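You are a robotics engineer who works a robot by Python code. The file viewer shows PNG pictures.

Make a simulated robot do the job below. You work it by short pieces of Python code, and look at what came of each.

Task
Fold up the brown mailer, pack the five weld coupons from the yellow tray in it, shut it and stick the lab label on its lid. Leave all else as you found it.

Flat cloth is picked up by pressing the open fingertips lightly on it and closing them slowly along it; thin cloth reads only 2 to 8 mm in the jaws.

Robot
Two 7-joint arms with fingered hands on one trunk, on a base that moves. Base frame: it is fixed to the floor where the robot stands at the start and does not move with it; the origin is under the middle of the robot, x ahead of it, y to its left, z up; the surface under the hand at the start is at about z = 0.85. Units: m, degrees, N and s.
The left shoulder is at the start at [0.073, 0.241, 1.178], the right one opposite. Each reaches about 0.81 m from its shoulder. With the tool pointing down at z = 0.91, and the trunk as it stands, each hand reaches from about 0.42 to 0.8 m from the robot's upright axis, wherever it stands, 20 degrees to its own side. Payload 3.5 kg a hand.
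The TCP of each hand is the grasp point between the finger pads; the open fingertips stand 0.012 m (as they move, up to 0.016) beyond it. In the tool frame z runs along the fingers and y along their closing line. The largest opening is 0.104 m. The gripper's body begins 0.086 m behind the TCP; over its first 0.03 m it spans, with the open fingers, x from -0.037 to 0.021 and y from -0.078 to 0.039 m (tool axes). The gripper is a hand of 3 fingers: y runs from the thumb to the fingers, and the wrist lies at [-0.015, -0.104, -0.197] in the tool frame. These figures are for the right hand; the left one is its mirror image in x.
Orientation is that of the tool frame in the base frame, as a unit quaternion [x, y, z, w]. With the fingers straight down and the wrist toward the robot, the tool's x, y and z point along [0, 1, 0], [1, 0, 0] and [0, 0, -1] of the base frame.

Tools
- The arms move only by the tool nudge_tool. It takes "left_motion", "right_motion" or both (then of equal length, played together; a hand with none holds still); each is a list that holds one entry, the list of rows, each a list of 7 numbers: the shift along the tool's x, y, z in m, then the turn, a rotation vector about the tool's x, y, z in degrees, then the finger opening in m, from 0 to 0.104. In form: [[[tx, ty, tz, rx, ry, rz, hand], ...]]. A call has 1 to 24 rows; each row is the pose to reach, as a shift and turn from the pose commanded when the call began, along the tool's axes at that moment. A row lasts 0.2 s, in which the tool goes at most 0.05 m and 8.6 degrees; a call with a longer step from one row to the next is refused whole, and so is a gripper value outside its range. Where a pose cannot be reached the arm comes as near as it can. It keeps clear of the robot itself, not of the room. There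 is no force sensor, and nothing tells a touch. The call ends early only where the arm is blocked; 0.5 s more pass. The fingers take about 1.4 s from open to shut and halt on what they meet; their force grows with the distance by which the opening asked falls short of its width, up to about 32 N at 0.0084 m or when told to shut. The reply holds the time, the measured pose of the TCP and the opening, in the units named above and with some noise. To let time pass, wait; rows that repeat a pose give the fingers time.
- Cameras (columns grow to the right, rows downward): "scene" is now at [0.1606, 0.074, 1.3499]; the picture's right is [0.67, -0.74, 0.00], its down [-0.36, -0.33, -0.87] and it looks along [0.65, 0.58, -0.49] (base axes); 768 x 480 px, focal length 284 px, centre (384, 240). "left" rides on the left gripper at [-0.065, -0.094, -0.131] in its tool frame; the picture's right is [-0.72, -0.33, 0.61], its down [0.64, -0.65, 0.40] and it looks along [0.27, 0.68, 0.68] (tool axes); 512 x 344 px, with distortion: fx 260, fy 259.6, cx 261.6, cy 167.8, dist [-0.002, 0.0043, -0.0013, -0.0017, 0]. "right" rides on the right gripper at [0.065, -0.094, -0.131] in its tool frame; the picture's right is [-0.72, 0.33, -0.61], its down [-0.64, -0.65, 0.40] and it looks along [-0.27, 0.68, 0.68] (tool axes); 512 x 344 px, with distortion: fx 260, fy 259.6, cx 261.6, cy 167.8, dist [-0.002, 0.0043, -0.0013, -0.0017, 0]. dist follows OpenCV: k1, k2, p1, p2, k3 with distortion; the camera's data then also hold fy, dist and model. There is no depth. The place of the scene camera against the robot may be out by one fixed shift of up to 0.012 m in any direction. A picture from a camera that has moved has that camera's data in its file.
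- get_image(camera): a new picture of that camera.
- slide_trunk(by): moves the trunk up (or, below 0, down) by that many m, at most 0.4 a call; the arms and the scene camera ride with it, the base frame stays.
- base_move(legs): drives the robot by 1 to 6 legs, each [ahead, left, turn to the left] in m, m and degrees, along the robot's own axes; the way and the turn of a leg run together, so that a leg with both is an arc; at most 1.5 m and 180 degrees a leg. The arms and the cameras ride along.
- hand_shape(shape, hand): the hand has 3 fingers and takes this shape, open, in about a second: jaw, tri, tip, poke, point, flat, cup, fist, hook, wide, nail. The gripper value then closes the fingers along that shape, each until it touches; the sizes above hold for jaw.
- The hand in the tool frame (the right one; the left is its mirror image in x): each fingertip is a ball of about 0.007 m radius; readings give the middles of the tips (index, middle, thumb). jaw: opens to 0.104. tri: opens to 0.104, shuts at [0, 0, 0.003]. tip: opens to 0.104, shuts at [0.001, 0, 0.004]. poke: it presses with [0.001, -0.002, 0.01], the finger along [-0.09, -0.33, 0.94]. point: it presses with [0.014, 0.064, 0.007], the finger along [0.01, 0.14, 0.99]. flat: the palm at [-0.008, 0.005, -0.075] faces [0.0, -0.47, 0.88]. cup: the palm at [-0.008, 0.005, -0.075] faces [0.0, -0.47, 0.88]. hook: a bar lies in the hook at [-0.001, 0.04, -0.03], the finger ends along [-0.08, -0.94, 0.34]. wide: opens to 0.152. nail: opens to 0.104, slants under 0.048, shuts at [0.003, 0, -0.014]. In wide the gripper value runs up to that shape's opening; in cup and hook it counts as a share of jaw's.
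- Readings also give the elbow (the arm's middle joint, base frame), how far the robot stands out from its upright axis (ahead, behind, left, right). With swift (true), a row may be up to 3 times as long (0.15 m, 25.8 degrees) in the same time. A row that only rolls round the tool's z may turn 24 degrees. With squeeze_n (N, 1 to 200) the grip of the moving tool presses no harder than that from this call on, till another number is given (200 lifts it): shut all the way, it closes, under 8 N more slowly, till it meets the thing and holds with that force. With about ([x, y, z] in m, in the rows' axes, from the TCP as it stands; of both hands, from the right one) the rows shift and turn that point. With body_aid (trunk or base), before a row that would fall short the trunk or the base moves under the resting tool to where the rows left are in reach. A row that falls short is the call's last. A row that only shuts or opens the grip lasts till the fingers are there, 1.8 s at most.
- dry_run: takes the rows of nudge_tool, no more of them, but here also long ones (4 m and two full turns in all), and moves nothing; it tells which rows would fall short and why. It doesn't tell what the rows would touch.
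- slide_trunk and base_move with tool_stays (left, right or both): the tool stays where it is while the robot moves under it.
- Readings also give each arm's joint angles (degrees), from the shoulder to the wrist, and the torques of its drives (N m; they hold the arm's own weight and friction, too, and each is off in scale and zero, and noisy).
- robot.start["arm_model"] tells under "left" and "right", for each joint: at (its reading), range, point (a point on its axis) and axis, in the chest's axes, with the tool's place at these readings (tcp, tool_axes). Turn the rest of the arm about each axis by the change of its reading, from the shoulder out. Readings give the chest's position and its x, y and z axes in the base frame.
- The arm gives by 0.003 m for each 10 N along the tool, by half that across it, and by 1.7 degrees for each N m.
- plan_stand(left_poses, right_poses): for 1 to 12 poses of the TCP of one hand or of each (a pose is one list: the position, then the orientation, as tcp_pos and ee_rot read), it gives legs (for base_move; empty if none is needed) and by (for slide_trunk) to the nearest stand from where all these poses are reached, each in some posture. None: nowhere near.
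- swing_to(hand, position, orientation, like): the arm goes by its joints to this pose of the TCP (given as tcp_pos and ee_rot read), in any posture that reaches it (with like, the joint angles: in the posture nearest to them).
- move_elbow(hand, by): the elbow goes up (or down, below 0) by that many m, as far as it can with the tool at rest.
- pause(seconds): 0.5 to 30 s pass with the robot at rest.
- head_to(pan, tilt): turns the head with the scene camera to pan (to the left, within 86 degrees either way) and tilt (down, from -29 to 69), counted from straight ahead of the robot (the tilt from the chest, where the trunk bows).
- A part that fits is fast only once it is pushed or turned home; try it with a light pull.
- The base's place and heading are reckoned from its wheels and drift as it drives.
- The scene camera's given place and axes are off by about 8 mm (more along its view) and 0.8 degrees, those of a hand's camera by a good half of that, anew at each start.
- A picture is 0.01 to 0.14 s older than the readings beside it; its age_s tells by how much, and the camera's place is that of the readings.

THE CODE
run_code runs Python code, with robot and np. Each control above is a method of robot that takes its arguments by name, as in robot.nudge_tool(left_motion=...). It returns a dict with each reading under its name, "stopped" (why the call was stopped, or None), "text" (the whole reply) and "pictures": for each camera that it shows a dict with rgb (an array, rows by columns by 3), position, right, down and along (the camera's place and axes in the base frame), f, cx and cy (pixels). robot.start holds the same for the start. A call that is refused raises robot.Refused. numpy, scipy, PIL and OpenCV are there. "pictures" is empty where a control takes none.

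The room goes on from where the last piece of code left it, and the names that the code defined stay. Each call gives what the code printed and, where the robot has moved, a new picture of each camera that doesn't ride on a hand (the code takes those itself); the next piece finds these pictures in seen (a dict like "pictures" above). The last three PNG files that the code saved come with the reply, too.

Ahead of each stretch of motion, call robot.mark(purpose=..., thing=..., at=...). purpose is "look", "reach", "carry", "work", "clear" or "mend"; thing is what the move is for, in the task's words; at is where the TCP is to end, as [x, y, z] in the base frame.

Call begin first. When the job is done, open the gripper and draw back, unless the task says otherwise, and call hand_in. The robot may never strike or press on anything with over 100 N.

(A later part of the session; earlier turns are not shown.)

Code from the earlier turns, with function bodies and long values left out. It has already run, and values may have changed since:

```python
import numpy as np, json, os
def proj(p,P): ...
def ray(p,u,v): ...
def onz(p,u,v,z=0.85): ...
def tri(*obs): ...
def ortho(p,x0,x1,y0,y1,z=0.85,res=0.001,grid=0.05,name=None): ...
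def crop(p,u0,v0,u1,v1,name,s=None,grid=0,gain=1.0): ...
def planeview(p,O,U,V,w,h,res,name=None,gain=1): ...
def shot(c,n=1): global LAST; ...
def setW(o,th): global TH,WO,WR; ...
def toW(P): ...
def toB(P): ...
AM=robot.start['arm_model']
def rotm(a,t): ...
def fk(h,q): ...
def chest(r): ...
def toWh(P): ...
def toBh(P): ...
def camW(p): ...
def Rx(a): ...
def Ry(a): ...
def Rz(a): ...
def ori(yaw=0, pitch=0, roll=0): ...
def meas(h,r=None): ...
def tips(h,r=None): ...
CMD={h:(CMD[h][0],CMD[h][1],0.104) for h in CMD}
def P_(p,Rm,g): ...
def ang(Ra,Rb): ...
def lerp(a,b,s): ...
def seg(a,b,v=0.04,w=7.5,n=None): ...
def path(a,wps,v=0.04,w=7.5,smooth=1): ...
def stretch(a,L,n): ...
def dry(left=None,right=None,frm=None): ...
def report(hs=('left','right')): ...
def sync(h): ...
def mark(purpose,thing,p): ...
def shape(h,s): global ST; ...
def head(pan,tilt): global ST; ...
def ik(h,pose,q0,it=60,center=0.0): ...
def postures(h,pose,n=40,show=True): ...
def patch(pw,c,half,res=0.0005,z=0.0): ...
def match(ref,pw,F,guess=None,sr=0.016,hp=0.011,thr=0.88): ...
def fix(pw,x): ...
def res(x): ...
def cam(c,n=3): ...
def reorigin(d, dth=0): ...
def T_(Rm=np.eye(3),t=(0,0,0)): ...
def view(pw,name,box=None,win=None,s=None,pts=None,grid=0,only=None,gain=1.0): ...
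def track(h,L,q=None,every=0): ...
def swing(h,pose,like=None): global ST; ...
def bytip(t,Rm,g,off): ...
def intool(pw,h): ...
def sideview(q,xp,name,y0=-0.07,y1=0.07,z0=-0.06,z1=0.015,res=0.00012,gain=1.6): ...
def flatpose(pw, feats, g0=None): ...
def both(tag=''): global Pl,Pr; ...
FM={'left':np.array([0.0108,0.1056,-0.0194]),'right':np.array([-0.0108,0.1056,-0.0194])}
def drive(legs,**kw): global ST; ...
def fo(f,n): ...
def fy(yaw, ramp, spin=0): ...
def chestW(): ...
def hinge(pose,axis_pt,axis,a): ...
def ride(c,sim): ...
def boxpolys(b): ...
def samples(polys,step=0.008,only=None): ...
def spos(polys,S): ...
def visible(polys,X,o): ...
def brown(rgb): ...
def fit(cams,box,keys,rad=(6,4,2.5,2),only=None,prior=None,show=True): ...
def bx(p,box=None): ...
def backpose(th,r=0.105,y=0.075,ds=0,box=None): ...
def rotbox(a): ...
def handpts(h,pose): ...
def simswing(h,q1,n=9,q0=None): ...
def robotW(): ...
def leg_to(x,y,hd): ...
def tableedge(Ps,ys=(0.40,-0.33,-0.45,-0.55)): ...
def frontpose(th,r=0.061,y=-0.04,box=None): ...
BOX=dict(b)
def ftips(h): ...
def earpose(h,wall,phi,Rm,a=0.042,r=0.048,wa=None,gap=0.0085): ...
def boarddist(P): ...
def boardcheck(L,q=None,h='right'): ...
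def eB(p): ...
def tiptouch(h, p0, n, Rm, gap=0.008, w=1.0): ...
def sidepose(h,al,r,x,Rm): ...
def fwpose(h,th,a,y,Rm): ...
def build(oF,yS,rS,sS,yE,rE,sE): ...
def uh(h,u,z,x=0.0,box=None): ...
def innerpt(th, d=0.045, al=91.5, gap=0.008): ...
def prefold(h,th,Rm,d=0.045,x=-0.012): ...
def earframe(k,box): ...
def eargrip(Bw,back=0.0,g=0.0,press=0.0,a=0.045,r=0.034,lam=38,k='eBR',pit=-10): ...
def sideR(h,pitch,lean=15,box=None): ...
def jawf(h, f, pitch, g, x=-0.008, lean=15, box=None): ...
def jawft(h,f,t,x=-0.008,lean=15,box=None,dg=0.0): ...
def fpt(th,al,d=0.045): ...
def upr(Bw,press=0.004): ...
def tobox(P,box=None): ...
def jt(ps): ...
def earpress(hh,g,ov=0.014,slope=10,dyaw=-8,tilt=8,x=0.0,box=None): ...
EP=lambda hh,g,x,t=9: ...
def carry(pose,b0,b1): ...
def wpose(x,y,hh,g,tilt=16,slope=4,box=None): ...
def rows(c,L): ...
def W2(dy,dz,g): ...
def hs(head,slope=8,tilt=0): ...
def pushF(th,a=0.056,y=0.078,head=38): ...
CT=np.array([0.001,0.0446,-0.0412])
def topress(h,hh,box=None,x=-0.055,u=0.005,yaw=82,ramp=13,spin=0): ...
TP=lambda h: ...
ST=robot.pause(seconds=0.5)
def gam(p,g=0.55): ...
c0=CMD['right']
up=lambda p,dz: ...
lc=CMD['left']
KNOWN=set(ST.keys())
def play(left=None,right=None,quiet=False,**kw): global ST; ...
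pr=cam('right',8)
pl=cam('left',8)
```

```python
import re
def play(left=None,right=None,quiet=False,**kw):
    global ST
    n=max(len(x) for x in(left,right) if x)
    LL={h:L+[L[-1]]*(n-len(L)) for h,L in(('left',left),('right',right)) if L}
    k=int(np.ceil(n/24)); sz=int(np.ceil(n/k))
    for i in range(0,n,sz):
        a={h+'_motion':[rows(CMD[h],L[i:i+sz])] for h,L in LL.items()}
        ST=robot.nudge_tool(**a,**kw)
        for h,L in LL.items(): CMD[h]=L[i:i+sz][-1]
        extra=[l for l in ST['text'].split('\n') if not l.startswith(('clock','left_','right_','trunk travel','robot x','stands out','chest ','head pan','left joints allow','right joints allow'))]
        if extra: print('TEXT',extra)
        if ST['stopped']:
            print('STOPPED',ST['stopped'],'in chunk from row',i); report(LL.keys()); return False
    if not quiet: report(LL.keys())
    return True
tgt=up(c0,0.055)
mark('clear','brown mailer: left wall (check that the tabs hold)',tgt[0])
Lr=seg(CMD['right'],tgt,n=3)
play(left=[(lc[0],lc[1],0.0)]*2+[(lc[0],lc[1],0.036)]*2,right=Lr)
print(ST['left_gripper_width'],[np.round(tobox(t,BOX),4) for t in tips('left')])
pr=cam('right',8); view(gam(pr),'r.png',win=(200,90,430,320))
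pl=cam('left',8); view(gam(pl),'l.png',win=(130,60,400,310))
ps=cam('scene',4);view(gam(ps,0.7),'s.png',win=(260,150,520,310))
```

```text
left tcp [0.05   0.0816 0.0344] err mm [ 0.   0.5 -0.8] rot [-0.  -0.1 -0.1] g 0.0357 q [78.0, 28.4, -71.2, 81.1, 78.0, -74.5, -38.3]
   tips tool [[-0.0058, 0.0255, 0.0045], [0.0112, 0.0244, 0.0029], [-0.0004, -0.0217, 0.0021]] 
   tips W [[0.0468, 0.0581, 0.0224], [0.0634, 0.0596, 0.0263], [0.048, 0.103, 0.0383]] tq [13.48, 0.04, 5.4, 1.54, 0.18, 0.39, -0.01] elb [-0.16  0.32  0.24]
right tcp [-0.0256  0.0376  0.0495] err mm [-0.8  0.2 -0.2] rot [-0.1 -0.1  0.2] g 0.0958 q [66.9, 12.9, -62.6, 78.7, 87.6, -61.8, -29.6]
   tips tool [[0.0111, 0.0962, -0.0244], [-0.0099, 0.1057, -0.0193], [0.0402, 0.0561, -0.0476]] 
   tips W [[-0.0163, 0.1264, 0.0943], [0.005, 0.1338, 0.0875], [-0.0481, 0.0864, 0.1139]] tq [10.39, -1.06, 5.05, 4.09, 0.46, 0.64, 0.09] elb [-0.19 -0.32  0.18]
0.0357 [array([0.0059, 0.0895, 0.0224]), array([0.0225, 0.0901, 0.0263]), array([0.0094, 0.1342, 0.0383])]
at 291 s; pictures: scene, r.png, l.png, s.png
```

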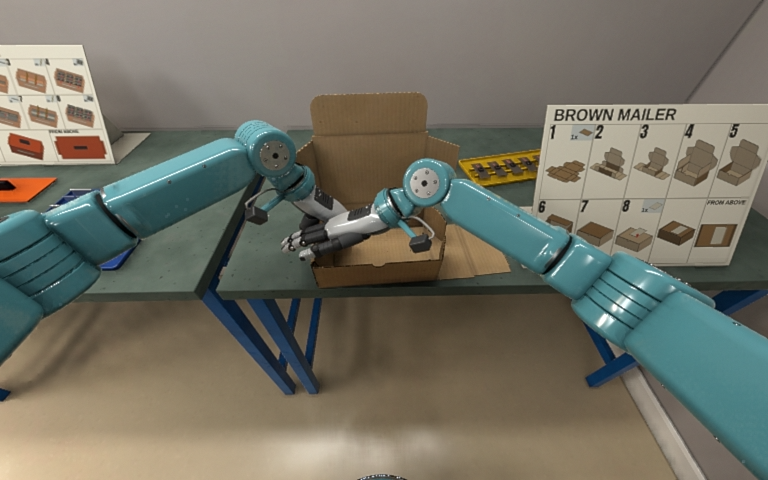

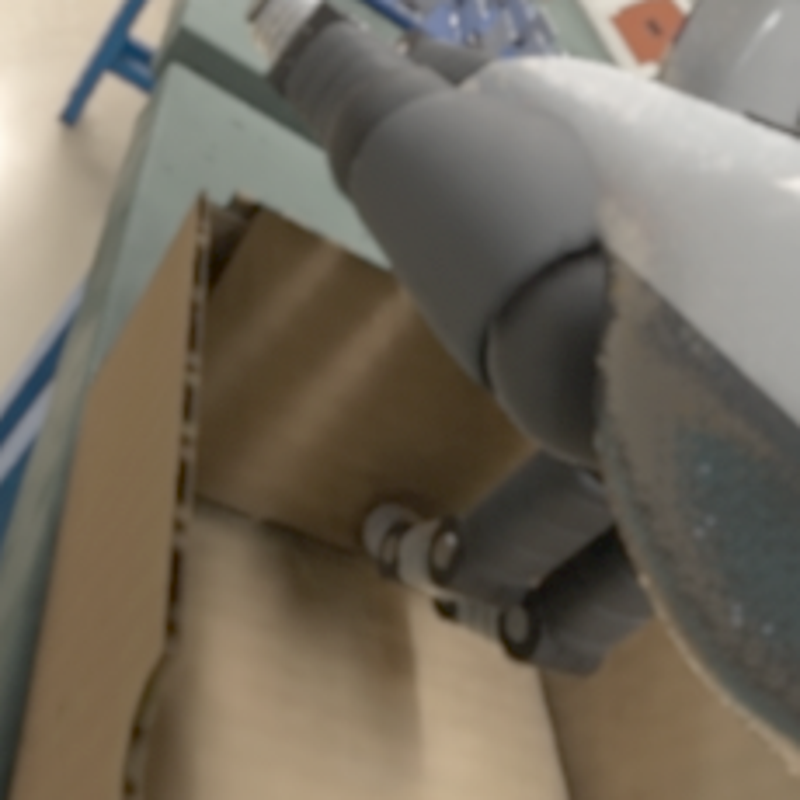

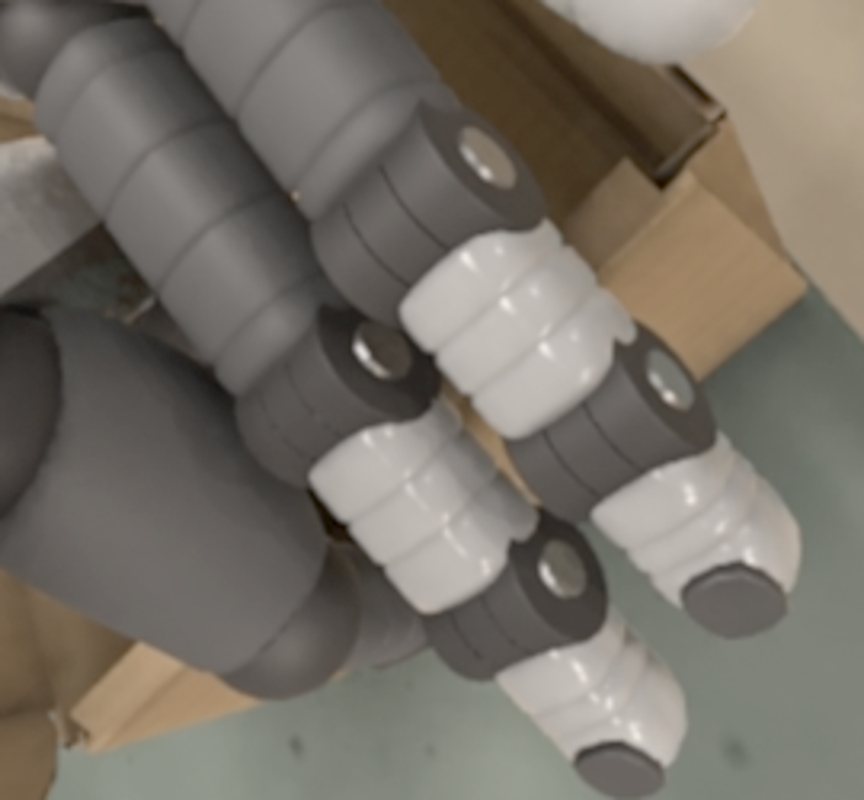

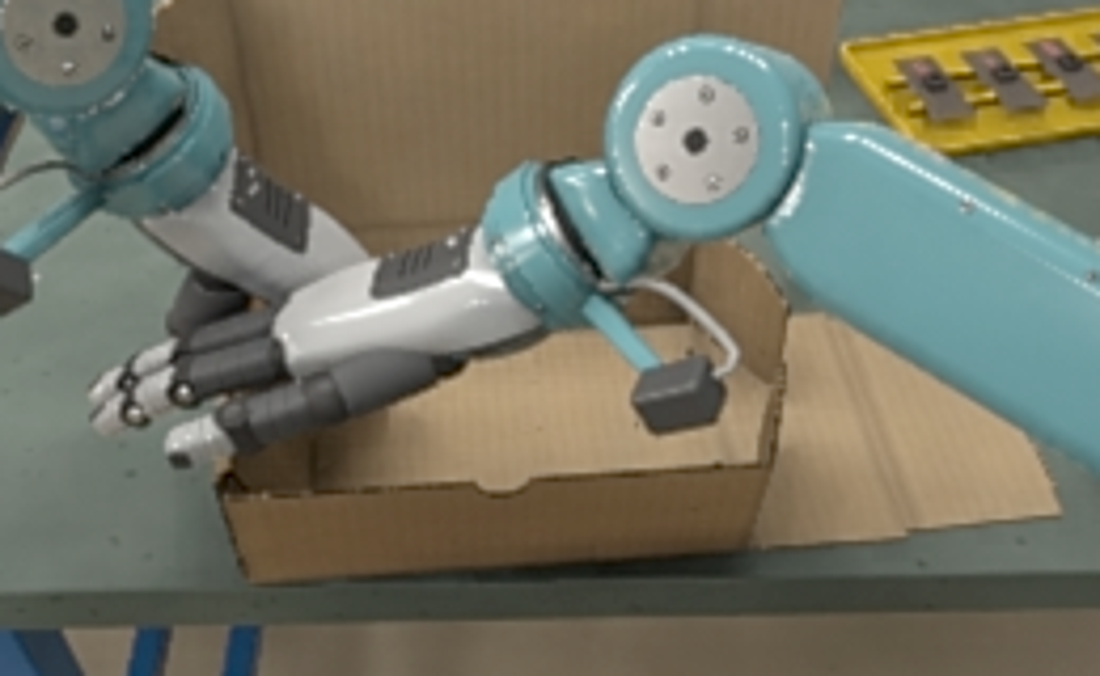

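```python
print(CT,FM)
Rm=c0[1]; print('finger dir',Rm@np.array([0,.88,.47]),'palm n',Rm@np.array([0,-.47,.88]))
p=np.array([-0.0231,0.041,0.0125]); print('palm',tobox(p+Rm@np.array([-0.008,0.005,-0.075]),BOX),'CT',tobox(p+Rm@CT,BOX))
b=fit([ps],dict(BOX,sL=60,iL=105),['x','y','yaw','F','B','eFR','eBR','dR'])
view(gam(ps,0.7),'s.png',box=b,win=(260,150,520,310),pts=list(tips('right'))+list(tips('left')))
view(gam(pl),'l.png',box=b,win=(130,30,420,310),pts=list(tips('right'))+list(tips('left')))
view(gam(pr),'r.png',box=b,win=(200,90,430,340),pts=list(tips('right'))+list(tips('left')))
```

```text
[ 0.001   0.0446 -0.0412] {'left': array([ 0.0108,  0.1056, -0.0194]), 'right': array([-0.0108,  0.1056, -0.0194])}
finger dir [ 0.0839846   0.95518609 -0.27501315] palm n [-0.21325441 -0.25225134 -0.94125338]
palm [-0.04572051  0.06163731  0.08419535] CT [-0.05012985  0.10904335  0.06130019]
{'x': 0.0465, 'y': -0.0291, 'yaw': 3.4, 'F': 83.7, 'B': 85.6, 'eFR': 71.2, 'eBR': 62.6, 'dR': -1.1} n [426] med 0.47
at 291 s; pictures: s.png, l.png, r.png
```

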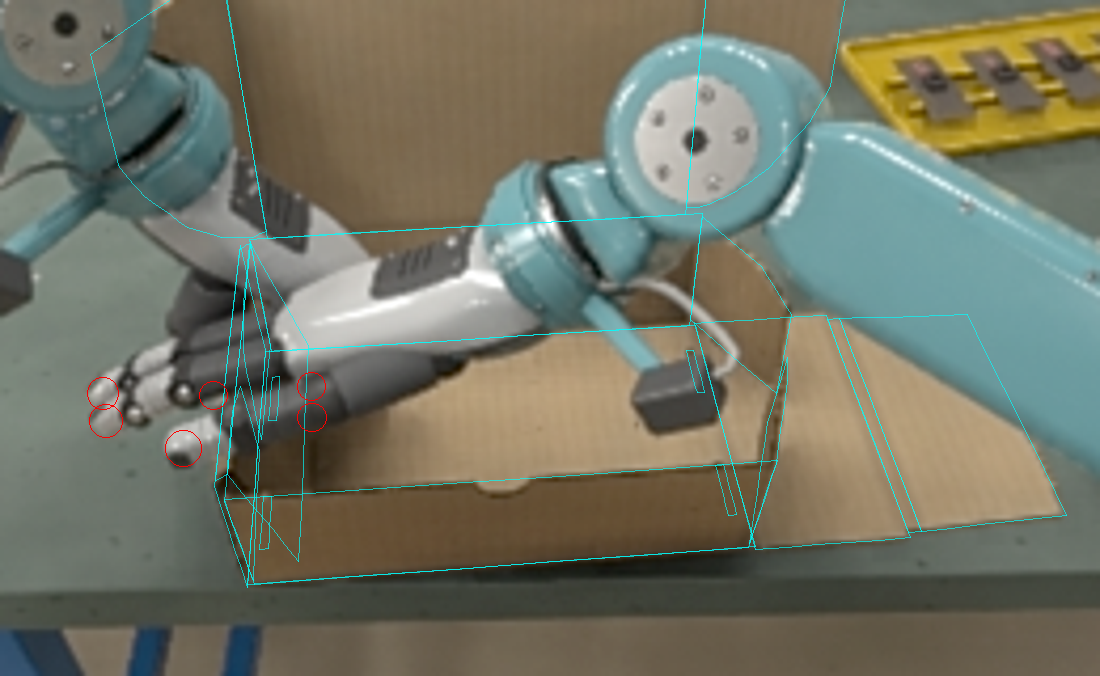

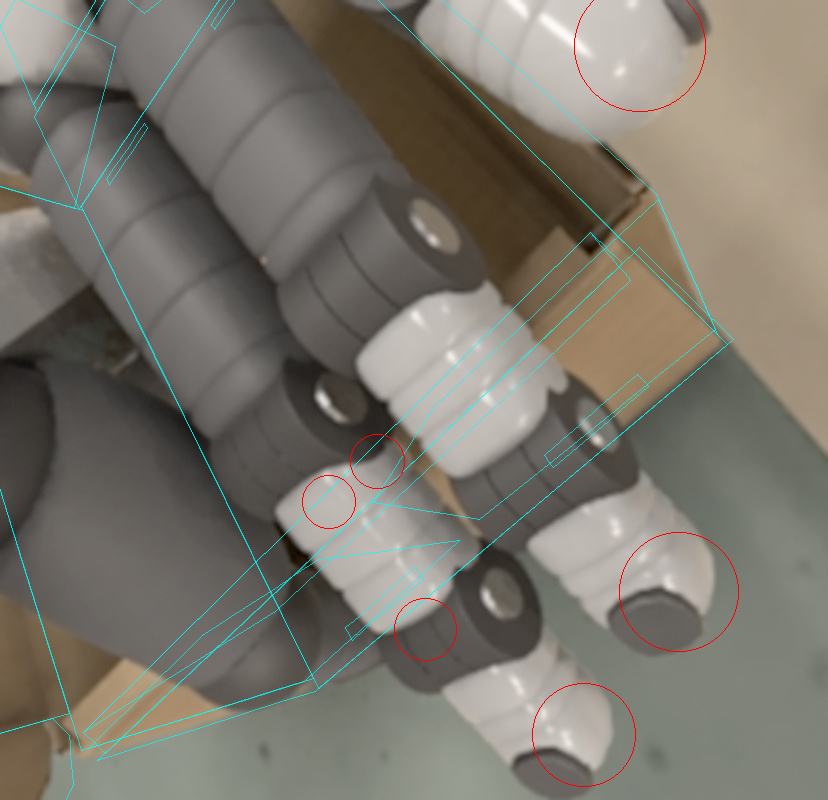

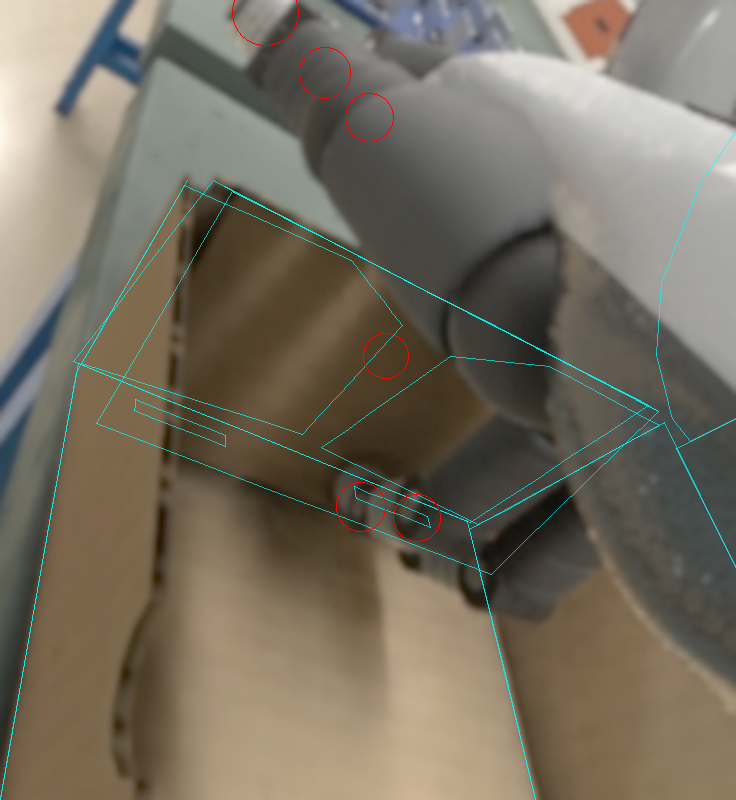

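```python
BOX.update({k:b[k] for k in('x','y','yaw','F','B','eFR','eBR','dR')}); BOX.update(sL=60,iL=103)
L_=lambda u,v:(130+u/2.857,30+v/2.857); S_=lambda u,v:(260+u/4.2308,150+v/4.2308)
p,Rm,g=meas('right')
for n,a,bb in(('PIP',(435,225),(182,391)),('DIP',(597,425),(135,413)),('tip',(655,578),(105,418))):
    try:
        X=tri([(pl,L_(*a)),(ps,S_(*bb))])
    except Exception as e:
        print(e); break
    print(n,X)
    X=X[0] if isinstance(X,tuple) else X
    t=Rm.T@(X-p); print('  tool',np.round(t,4),'along',round(t@[0,.88,.47],4),'normal',round(t@[0,-.47,.88],4),'box',np.round(tobox(X,BOX),4))
```

```text
not enough values to unpack (expected 3, got 2)
at 291 s; pictures: none, as the robot has not moved
```

```python
for n,a,bb in(('PIP',(435,225),(182,391)),('DIP',(597,425),(135,413)),('tip',(655,578),(105,418))):
    X,res=tri((pl,*L_(*a)),(ps,*S_(*bb)))
    t=Rm.T@(X-p); print(n,res,'  tool',np.round(t,4),'along',round(t@[0,.88,.47],4),'normal',round(t@[0,-.47,.88],4),'box',np.round(tobox(X,BOX),4))
print([np.round(tobox(t,BOX),4) for t in tips('right')])
```

```text
PIP [0.0003, 0.0003]   tool [ 0.0189  0.0642 -0.0567] along 0.0298 normal -0.0801 box [-0.064   0.1223  0.1204]
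DIP [0.0005, 0.0005]   tool [ 0.0175  0.0822 -0.0388] along 0.0541 normal -0.0727 box [-0.0609  0.1434  0.1065]
tip [0.0011, 0.0011]   tool [ 0.0119  0.0955 -0.0278] along 0.071 normal -0.0694 box [-0.0539  0.1576  0.0976]
[array([-0.0535,  0.1589,  0.0943]), array([-0.0317,  0.1651,  0.0875]), array([-0.0875,  0.1208,  0.1139])]
at 291 s; pictures: none, as the robot has not moved
```

```python
def epose(k,phi,wall,lam,pit=-10,g=0.0,press=0.0,back=0.0,a=0.045,r=0.04,box=None):
    bb=dict(box or BOX); bb[k[1]]=wall; bb[k]=phi; o,ua,ur,n=earframe(k,bb); l=np.radians(lam)
    z=-(ua*np.cos(l)+ur*np.sin(l)); Rm=np.array([np.cross(n,z),n,z]).T@Rx(-pit)
    return (o+a*ua+r*ur-back*z-np.array([0,0,press]),Rm,g)
print(np.array(AM['right']['range']).tolist()); print(np.array(AM['left']['range']).tolist())
B0=BOX['B'];F0=BOX['F']
pre=epose('eBR',66,B0,32,pit=-5,g=0.04,back=0.07,r=0.042)
gr=epose('eBR',66,B0,32,pit=-5,g=0.04,r=0.042)
print(np.round(tobox(pre[0],BOX),3),np.round(tobox(gr[0],BOX),3))
mid=lerp(CMD['right'],pre,0.55); mid=(mid[0]+[0,0,0.025],mid[1],0.104)
L1=path(CMD['right'],[mid,(pre[0],pre[1],0.104)])
q=track('right',L1,every=2)
L2=seg(pre,gr)+seg(gr,epose('eBR',92,90,32,pit=-5,r=0.042))
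q=track('right',L2,q)
fr=epose('eFR',90,F0,-20,pit=-5,r=0.048)
q=track('right',seg(L2[-1],fr),q); print(np.round(tobox(fr[0],BOX),3))
dry(right=L1+L2+seg(L2[-1],fr))
# left: lower pinch
def lpinch(hh,pitch,lean,g,x=0.010,u=0.0032,box=None,h='left'):
    return (uh(h,u,hh,x,box),sideR(h,pitch,lean,box),g)
print(np.round(tobox(lc[0],BOX),4))
for pit,le in((-6,7),(-6,3),(-10,5)):
    track('left',seg(CMD['left'],lpinch(0.022,pit,le,0.0)))
```

```text
[[-66.0, 170.0], [-23.0, 147.0], [-147.0, 147.0], [2.0, 144.0], [-164.0, 164.0], [-115.0, 115.0], [-172.0, 172.0]]
[[-66.0, 170.0], [-23.0, 147.0], [-147.0, 147.0], [2.0, 144.0], [-164.0, 164.0], [-115.0, 115.0], [-172.0, 172.0]]
[ 0.01  -0.145  0.11 ] [ 0.039 -0.13   0.049]
   0 [ 69  16 -61  80  89 -65 -36] 0.0 elb [-0.18 -0.33  0.19] wr [ 0.01 -0.13  0.24]
   2 [ 72  22 -59  83  92 -70 -51] 0.0 elb [-0.18 -0.37  0.21] wr [ 0.02 -0.18  0.27]
   4 [ 74  28 -56  83  94 -74 -66] 0.0 elb [-0.19 -0.39  0.22] wr [ 0.03 -0.23  0.29]
   6 [ 74  32 -55  81  96 -75 -82] 0.0 elb [-0.2  -0.41  0.23] wr [ 0.03 -0.27  0.3 ]
right end [ 73  34 -54  80  96 -76 -90] worst 0.0 margin 38.7 elb [-0.21 -0.42  0.23] wr [ 0.03 -0.29  0.3 ]
right end [ 66  32 -61  91  66 -55 -54] worst 0.0001 margin 40.9 elb [-0.22 -0.41  0.2 ] wr [-0.01 -0.23  0.23]
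right end [ 65  38 -61 103  69 -61 -48] worst 0.0 margin 40.7 elb [-0.23 -0.44  0.2 ] wr [-0.05 -0.24  0.24]
[-0.031 -0.113  0.051]
every row is in reach
right fingertips at the last pose, as now bent (base frame): [[0.179, 0.532, 0.911], [0.195, 0.55, 0.914], [0.163, 0.483, 0.922]]
[0.01   0.1098 0.0352]
left end [ 72  33 -67  82  83 -67 -46] worst 0.0 margin 44.3 elb [-0.18  0.35  0.22] wr [0.03 0.17 0.23]
left end [ 73  31 -66  77  87 -70 -47] worst 0.0 margin 43.0 elb [-0.17  0.34  0.22] wr [0.05 0.17 0.23]
left end [ 75  30 -69  79  83 -71 -44] worst 0.0 margin 44.2 elb [-0.17  0.34  0.23] wr [0.04 0.15 0.23]
at 291 s; pictures: scene
```

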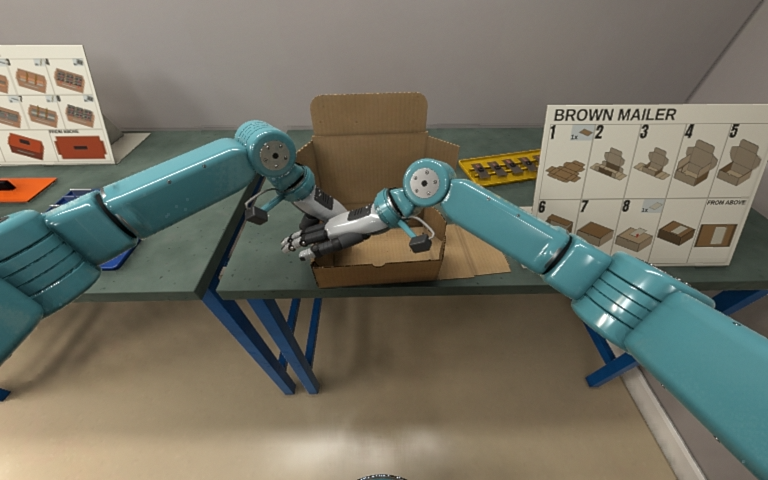

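```python
pre=epose('eBR',88,B0,30,pit=-5,g=0.104,back=0.075,r=0.042)
mid=lerp(CMD['right'],pre,0.5); mid=(mid[0]+[0,0,0.028],mid[1],0.104)
L1=path(CMD['right'],[mid,pre])
for p in L1: print(np.round(tobox(p[0],BOX),3),np.round(tobox(p[0]+p[1]@FM['right'],BOX),3))
lt=lpinch(0.023,-6,5,0.022,x=0.010,u=0.0075)
LL=[CMD['left']]*3+seg(CMD['left'],lt,n=3)
r=dry(left=LL,right=L1)
if 'every row' in r['text']:
    mark('reach','right back ear of the brown mailer',pre[0])
    play(left=LL,right=L1); shape('right','jaw')
    ps=cam('scene'); b=fit([ps],BOX,['x','y','yaw','F','B','eFR','eBR'])
    view(gam(ps,0.7),'s.png',box=b,win=(260,130,520,310),pts=list(tips('right'))+list(tips('left')))
    pl=cam('left'); view(gam(pl,0.7),'l.png',box=b)
```

```text
[-0.055  0.039  0.07 ] [-0.025  0.136  0.106]
[-0.044  0.008  0.091] [-0.019  0.108  0.124]
[-0.032 -0.023  0.106] [-0.014  0.079  0.136]
[-0.02  -0.054  0.113] [-0.008  0.05   0.138]
[-0.009 -0.085  0.115] [-0.002  0.021  0.135]
[ 0.003 -0.116  0.117] [ 0.005 -0.009  0.131]
every row is in reach
left fingertips at the last pose, as now bent (base frame): [[0.182, 0.646, 0.867], [0.197, 0.654, 0.869], [0.17, 0.683, 0.874]]
right fingertips at the last pose, as now bent (base frame): [[0.208, 0.542, 0.977], [0.223, 0.56, 0.98], [0.194, 0.493, 0.988]]
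left tcp [0.0492 0.0809 0.0236] err mm [-0.8  0.6  0.6] rot [ 0.  -0.1 -0.2] g 0.0197 q [72.7, 31.3, -66.3, 79.5, 84.7, -68.8, -46.2]
   tips tool [[-0.0067, 0.0169, 0.0031], [0.0108, 0.0161, 0.0038], [0.0005, -0.0149, 0.0032]] 
   tips W [[0.0439, 0.0641, 0.0182], [0.0613, 0.066, 0.0191], [0.049, 0.0961, 0.022]] tq [14.26, 1.66, 5.57, 2.09, 0.23, 0.27, 0.06] elb [-0.18  0.34  0.22]
right tcp [ 0.0573 -0.1442  0.1152] err mm [ 0.9  0.5 -1.4] rot [-0.2  0.1 -0. ] g 0.0958 q [76.0, 34.9, -61.0, 94.0, 79.6, -66.8, -53.3]
   tips tool [[0.0111, 0.0962, -0.0244], [-0.0109, 0.1058, -0.0194], [0.0409, 0.0562, -0.0469]] 
   tips W [[0.0313, -0.0483, 0.1248], [0.0527, -0.0371, 0.129], [-0.003, -0.0896, 0.1354]] tq [9.74, 0.53, 6.2, 2.32, 0.26, 0.65, 0.09] elb [-0.2  -0.43  0.24]
{'x': 0.0493, 'y': -0.0289, 'yaw': 4.1, 'F': 82.6, 'B': 86.1, 'eFR': 71.8, 'eBR': 61.7} n [552] med 0.43
at 295 s; pictures: scene, s.png, l.png
```

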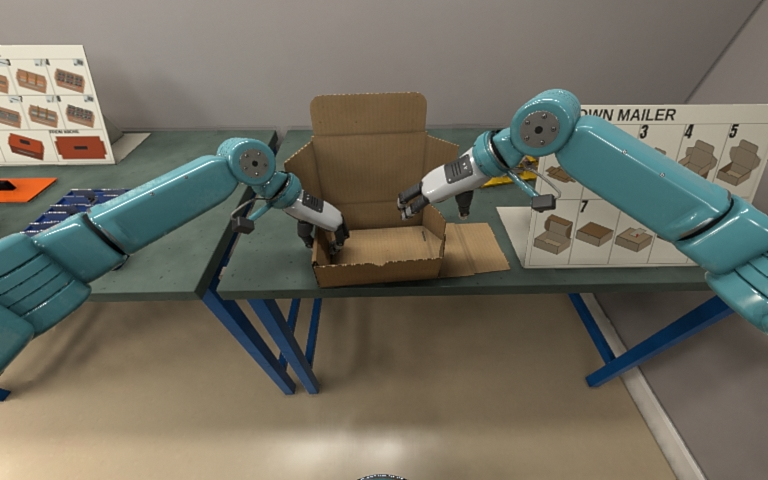

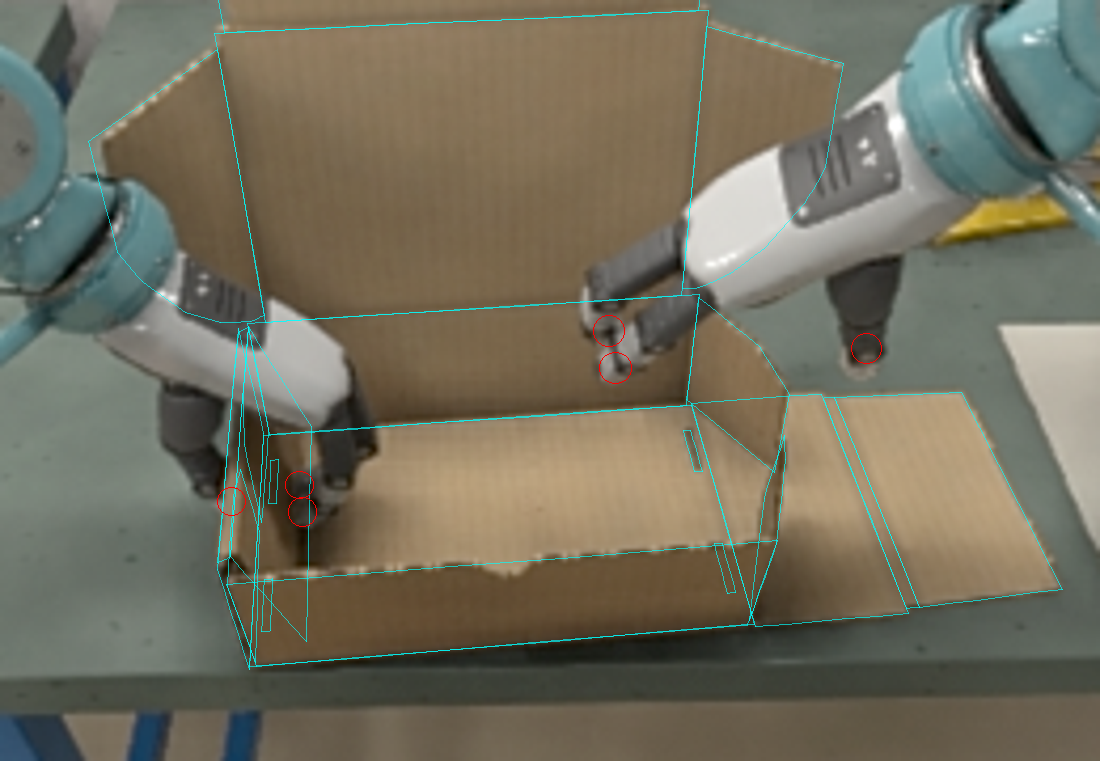

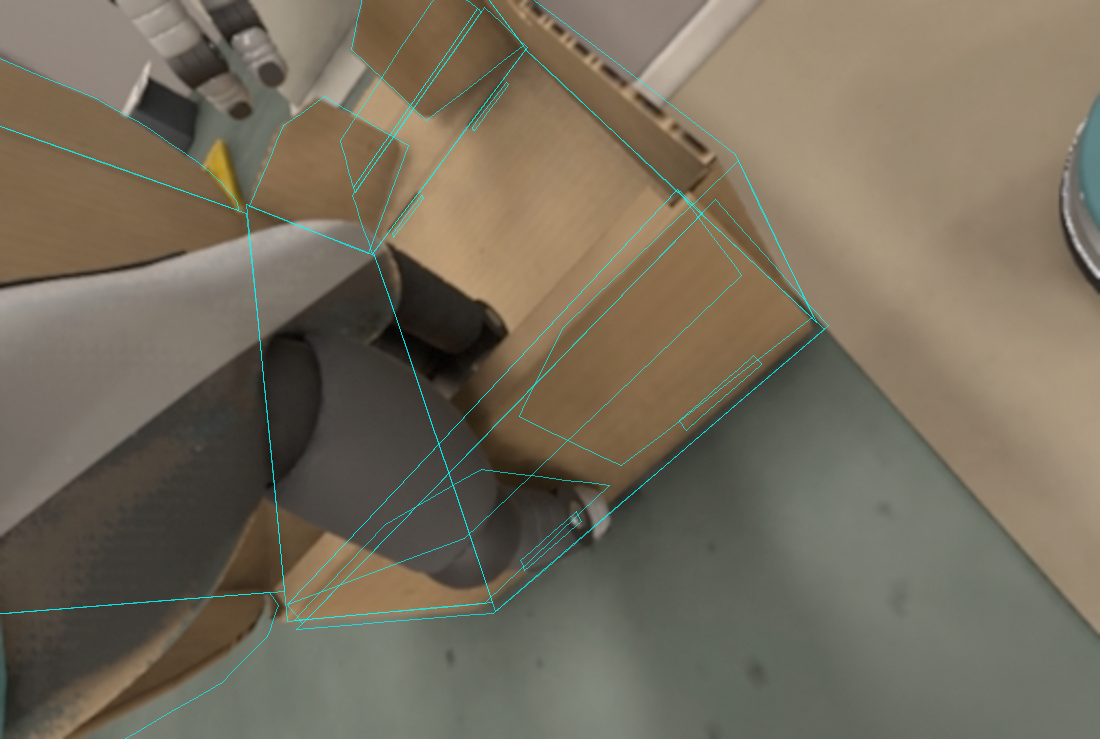

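```python
BOX.update(x=0.0485,y=-0.029,yaw=4.0,B=86,F=84,eFR=71.8,eBR=61.7)
E=lambda wall,**k: epose('eBR',90,wall,30,pit=-5,r=0.042,**k)
R1=seg(CMD['right'],E(86,g=0.080,back=0.02),v=0.03)+[E(86,g=0.066,back=0.004),E(86,g=0.05),E(86,g=0.034),E(86,g=0.018),E(86,g=0.0),E(86,g=0.0),E(88,press=0.001),E(90,press=0.003),E(90,press=0.005)]
r=dry(right=R1)
if 'every row' in r['text']:
    mark('work','right back ear of the brown mailer',R1[-1][0])
    play(right=R1)
    ps=cam('scene'); b=fit([ps],dict(BOX,B=89,eBR=90),['x','y','yaw','F','B','eFR','eBR'])
    view(gam(ps,0.7),'s.png',box=b,win=(260,80,520,310),pts=list(tips('right'))+list(tips('left')))
    pr=cam('right'); view(gam(pr,0.7),'r.png',box=b)
```

```text
every row is in reach
right fingertips at the last pose, as now bent (base frame): [[0.267, 0.533, 0.881], [0.282, 0.54, 0.888], [0.31, 0.43, 0.886]]
right tcp [ 0.0874 -0.1397  0.0409] err mm [-0.7  0.1  0.1] rot [-0.   0.3  0.1] g 0.0077 q [69.4, 32.0, -64.4, 86.4, 73.3, -54.8, -59.6]
   tips tool [[0.0054, 0.0063, 0.0023], [-0.0105, 0.0056, 0.0034], [0.0006, -0.0091, 0.0023]] 
   tips W [[0.0837, -0.1339, 0.0358], [0.098, -0.1337, 0.0427], [0.0883, -0.149, 0.0393]] tq [9.93, 1.24, 5.52, 2.31, 0.11, 0.59, 0.12] elb [-0.21 -0.41  0.2 ]
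{'x': 0.0491, 'y': -0.0285, 'yaw': 3.9, 'F': 82.9, 'B': 86.0, 'eFR': 70.0, 'eBR': 87.3} n [533] med 0.44
at 299 s; pictures: scene, s.png, r.png
```

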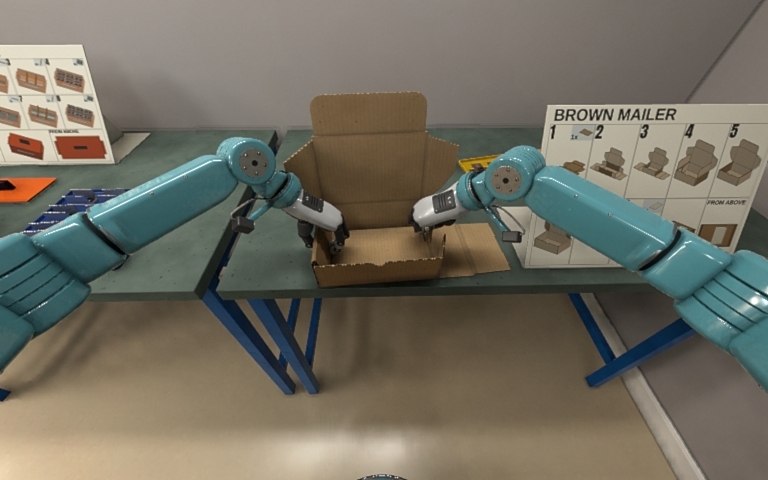

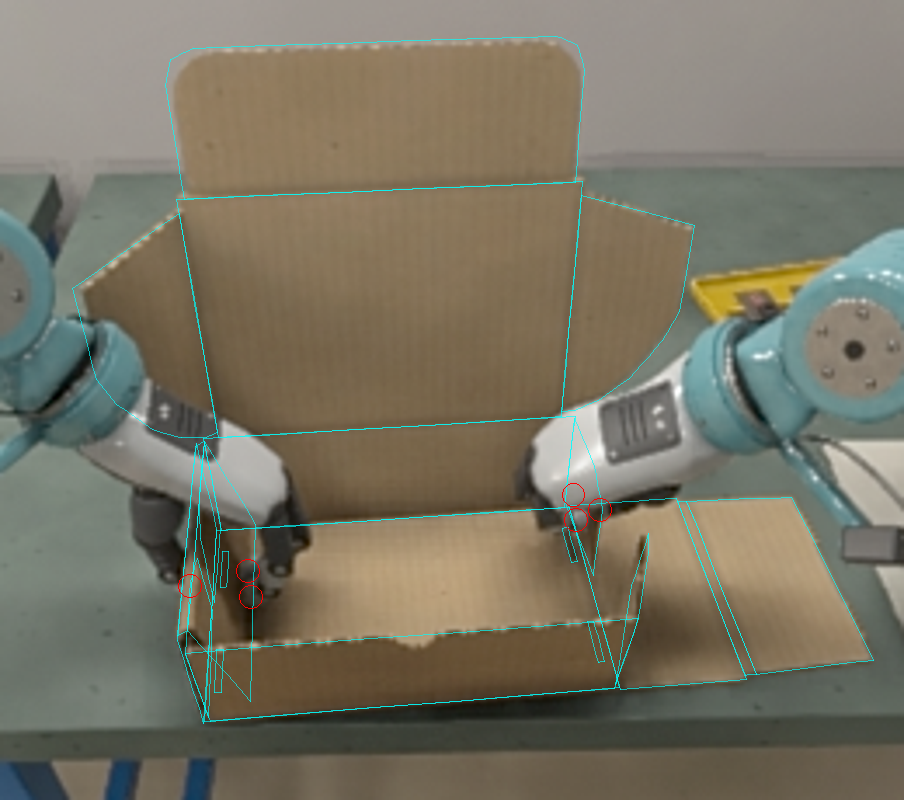

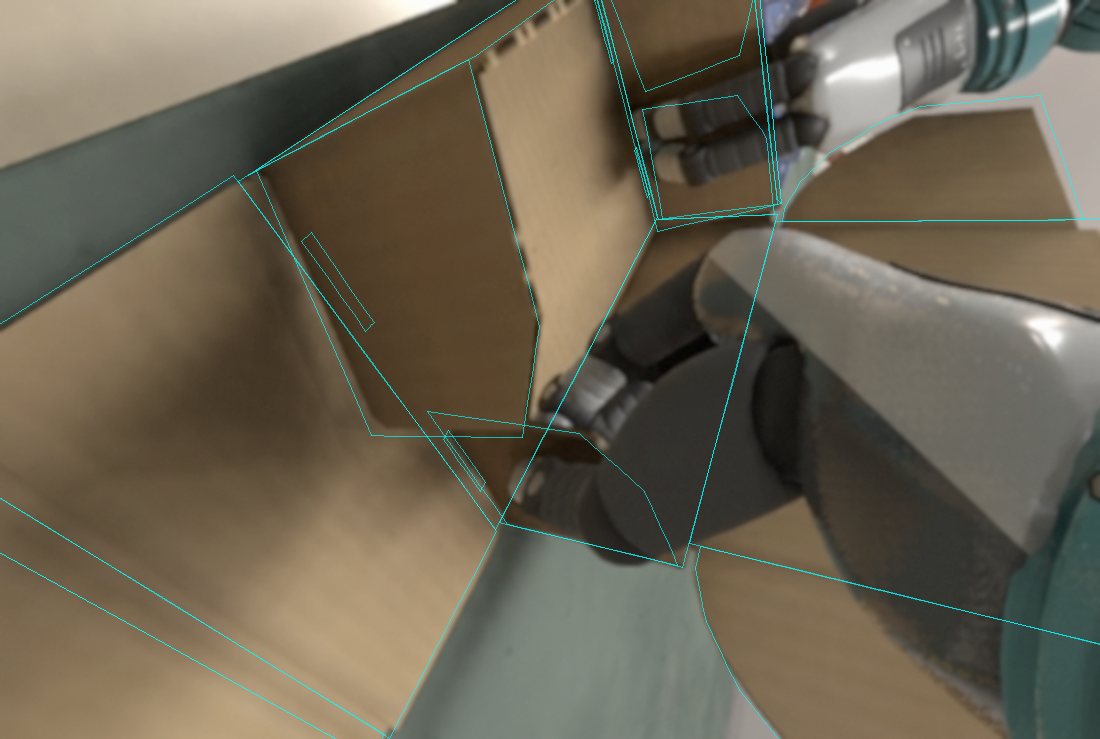

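```python
ps0=ps
c=CMD['right']
play(right=[c,up(c,-0.003),up(c,-0.006),up(c,-0.008)])
ps=cam('scene'); b=fit([ps],dict(BOX,B=88,eBR=90),['x','y','yaw','F','B','eFR','eBR'])
view(gam(ps,0.7),'s.png',box=b,win=(260,80,520,310),pts=list(tips('right'))+list(tips('left')))
pr=cam('right',6); view(gam(pr,0.6),'r.png',win=(130,110,350,290))
pl=cam('left',6); view(gam(pl,0.6),'l.png',win=(60,0,280,150))
```

```text
right tcp [ 0.0866 -0.1385  0.0371] err mm [-1.5  1.3  4.3] rot [ 0.2 -0.2  0.3] g 0.0037 q [68.8, 32.1, -64.4, 86.4, 73.1, -54.1, -60.1]
   tips tool [[0.007, 0.0043, 0.0017], [-0.0102, 0.0049, 0.0029], [0.0009, -0.0071, 0.0005]] 
   tips W [[0.0813, -0.1348, 0.0318], [0.0967, -0.1331, 0.0394], [0.0863, -0.1457, 0.0367]] tq [7.43, 3.21, 3.33, -0.22, -0.43, -0.17, 0.18] elb [-0.21 -0.41  0.2 ]
{'x': 0.0508, 'y': -0.0298, 'yaw': 4.0, 'F': 82.6, 'B': 91.1, 'eFR': 71.1, 'eBR': 89.4} n [510] med 0.42
at 301 s; pictures: scene, s.png, r.png, l.png
```

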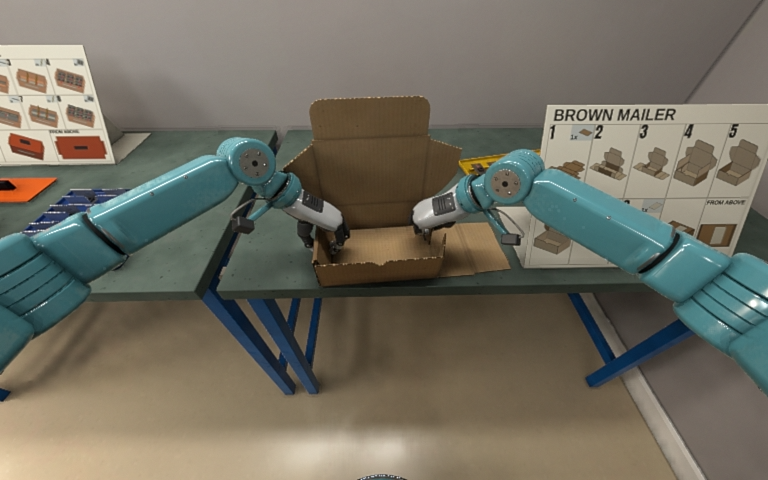

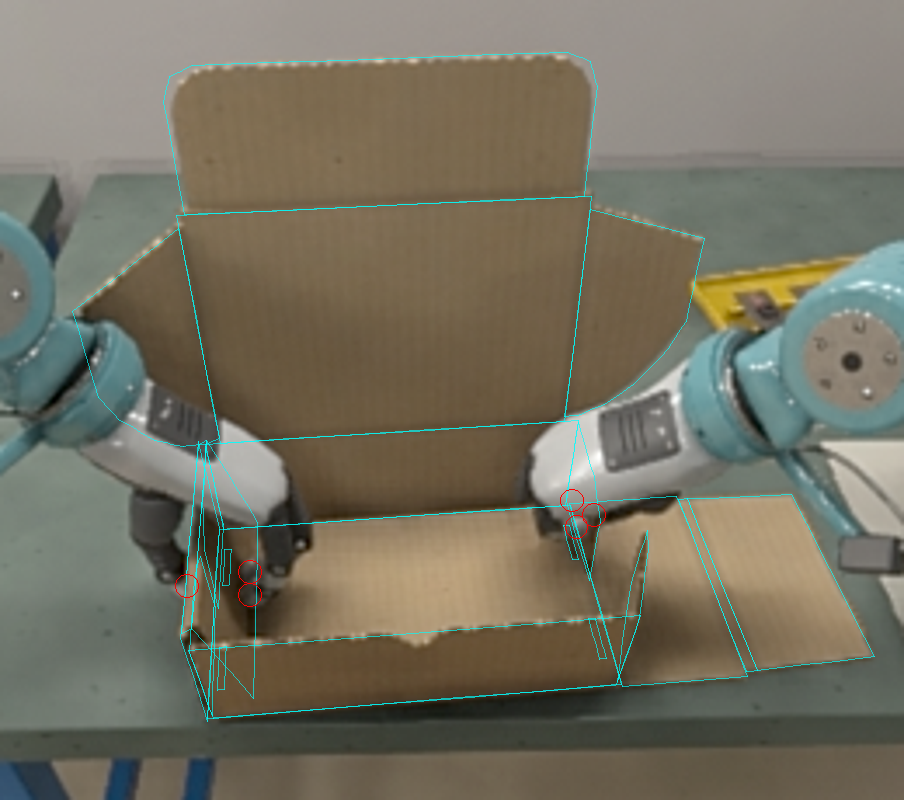

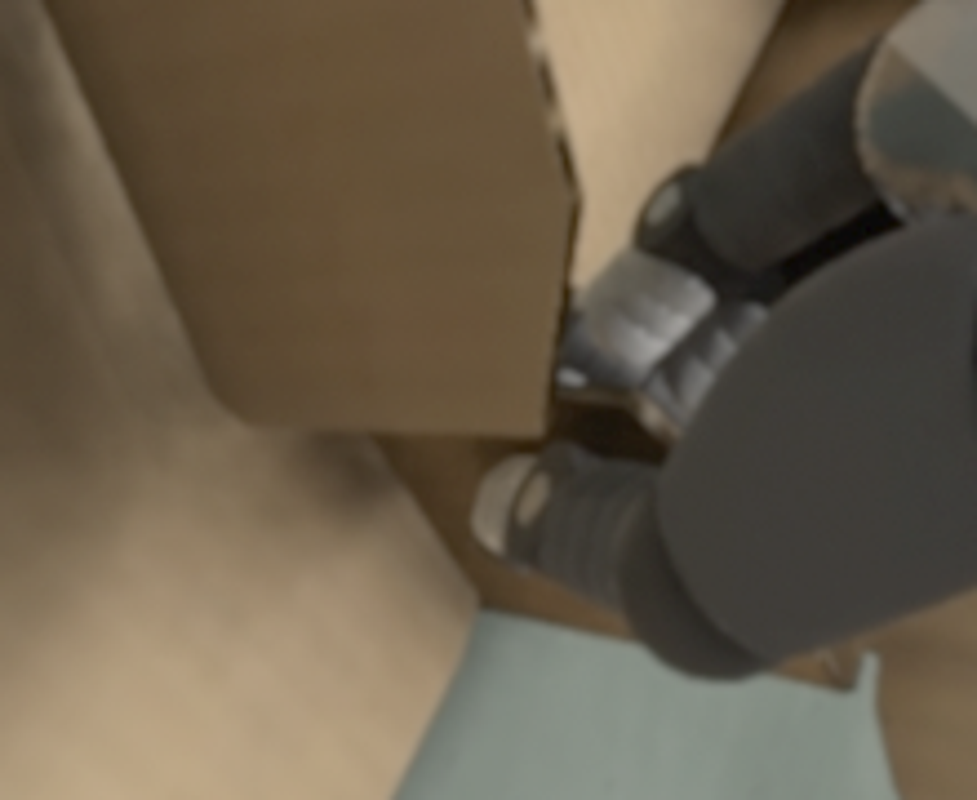

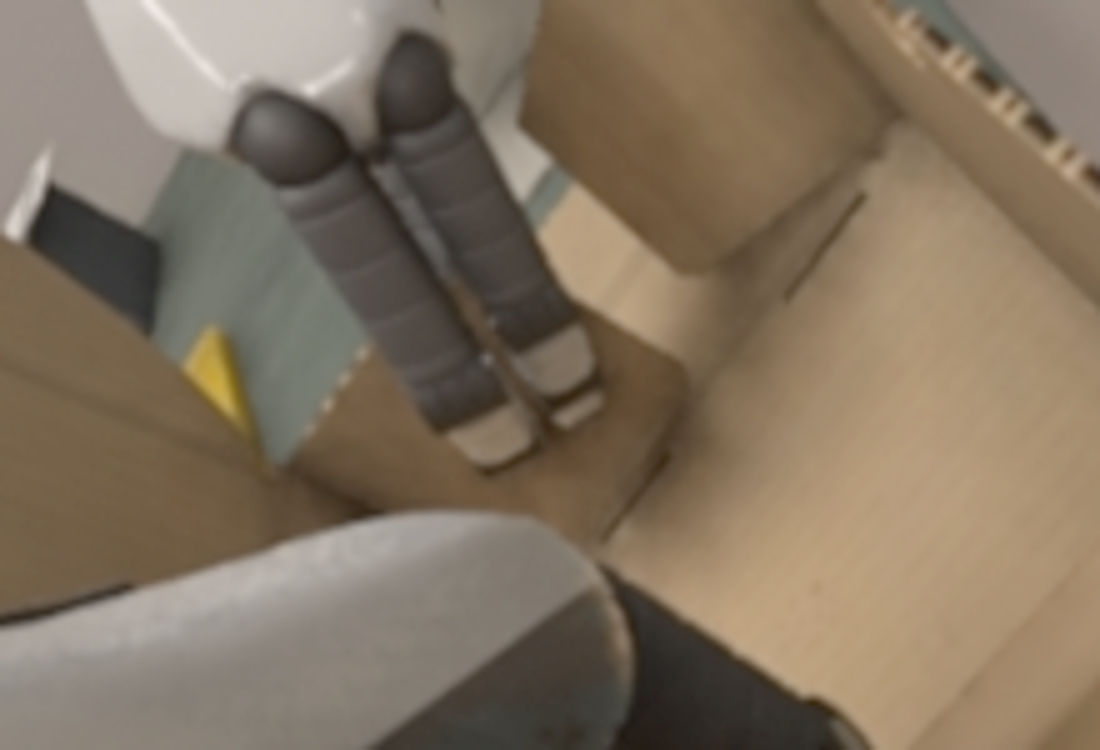

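```python
BOX.update(x=0.0500,y=-0.029,yaw=4.0,B=90.5,eBR=89.5)
lt=lpinch(0.023,-6,5,0.0,x=0.009,u=0.0020)
LL=[lerp(CMD['left'],lt,s) for s in(0.35,0.7,1.0)]; LL=[(p[0],p[1],0.0) for p in LL]+[lt]*6
mark('work','brown mailer: left inner wall',lt[0])
play(left=LL); report(['right'])
ps=cam('scene'); b=fit([ps],BOX,['x','y','yaw','F','B','eFR','eBR'])
view(gam(ps,0.7),'s.png',win=(290,200,370,300))
pr=cam('right',8); view(gam(pr,0.6),'r.png',win=(240,0,420,130))
pl=cam('left',6); view(gam(pl,0.6),'l.png',win=(120,40,420,310))
```

```text
left tcp [0.0516 0.0849 0.0248] err mm [ 0.6 -0.9  1.8] rot [-0.3 -0.5 -0.2] g 0.0119 q [72.6, 31.9, -66.0, 79.7, 84.7, -68.5, -46.2]
   tips tool [[-0.0117, 0.0126, 0.0026], [0.0107, 0.0128, 0.0021], [-0.0021, -0.0059, 0.001]] 
   tips W [[0.0411, 0.0719, 0.0199], [0.0633, 0.0732, 0.0225], [0.0491, 0.0908, 0.0242]] tq [11.82, 3.34, 4.46, 1.93, 0.26, -0.88, -0.05] elb [-0.18  0.34  0.22]
right tcp [ 0.0874 -0.1399  0.0367] err mm [-0.7 -0.1  3.9] rot [ 0.2 -0.2  0.3] g 0.0038 q [68.8, 32.0, -64.5, 86.3, 73.1, -54.0, -60.1]
   tips tool [[0.0055, 0.0046, 0.0017], [-0.0096, 0.0036, 0.0037], [0.0009, -0.0071, 0.0005]] 
   tips W [[0.0834, -0.1358, 0.0321], [0.0974, -0.1359, 0.0381], [0.0871, -0.1471, 0.0363]] tq [8.54, 2.56, 3.14, 0.5, -0.2, -0.36, 0.16] elb [-0.21 -0.41  0.2 ]
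{'x': 0.0532, 'y': -0.0343, 'yaw': 3.4, 'F': 83.1, 'B': 89.1, 'eFR': -113.8, 'eBR': 93.2} n [519] med 0.5
at 303 s; pictures: scene, s.png, r.png, l.png
```

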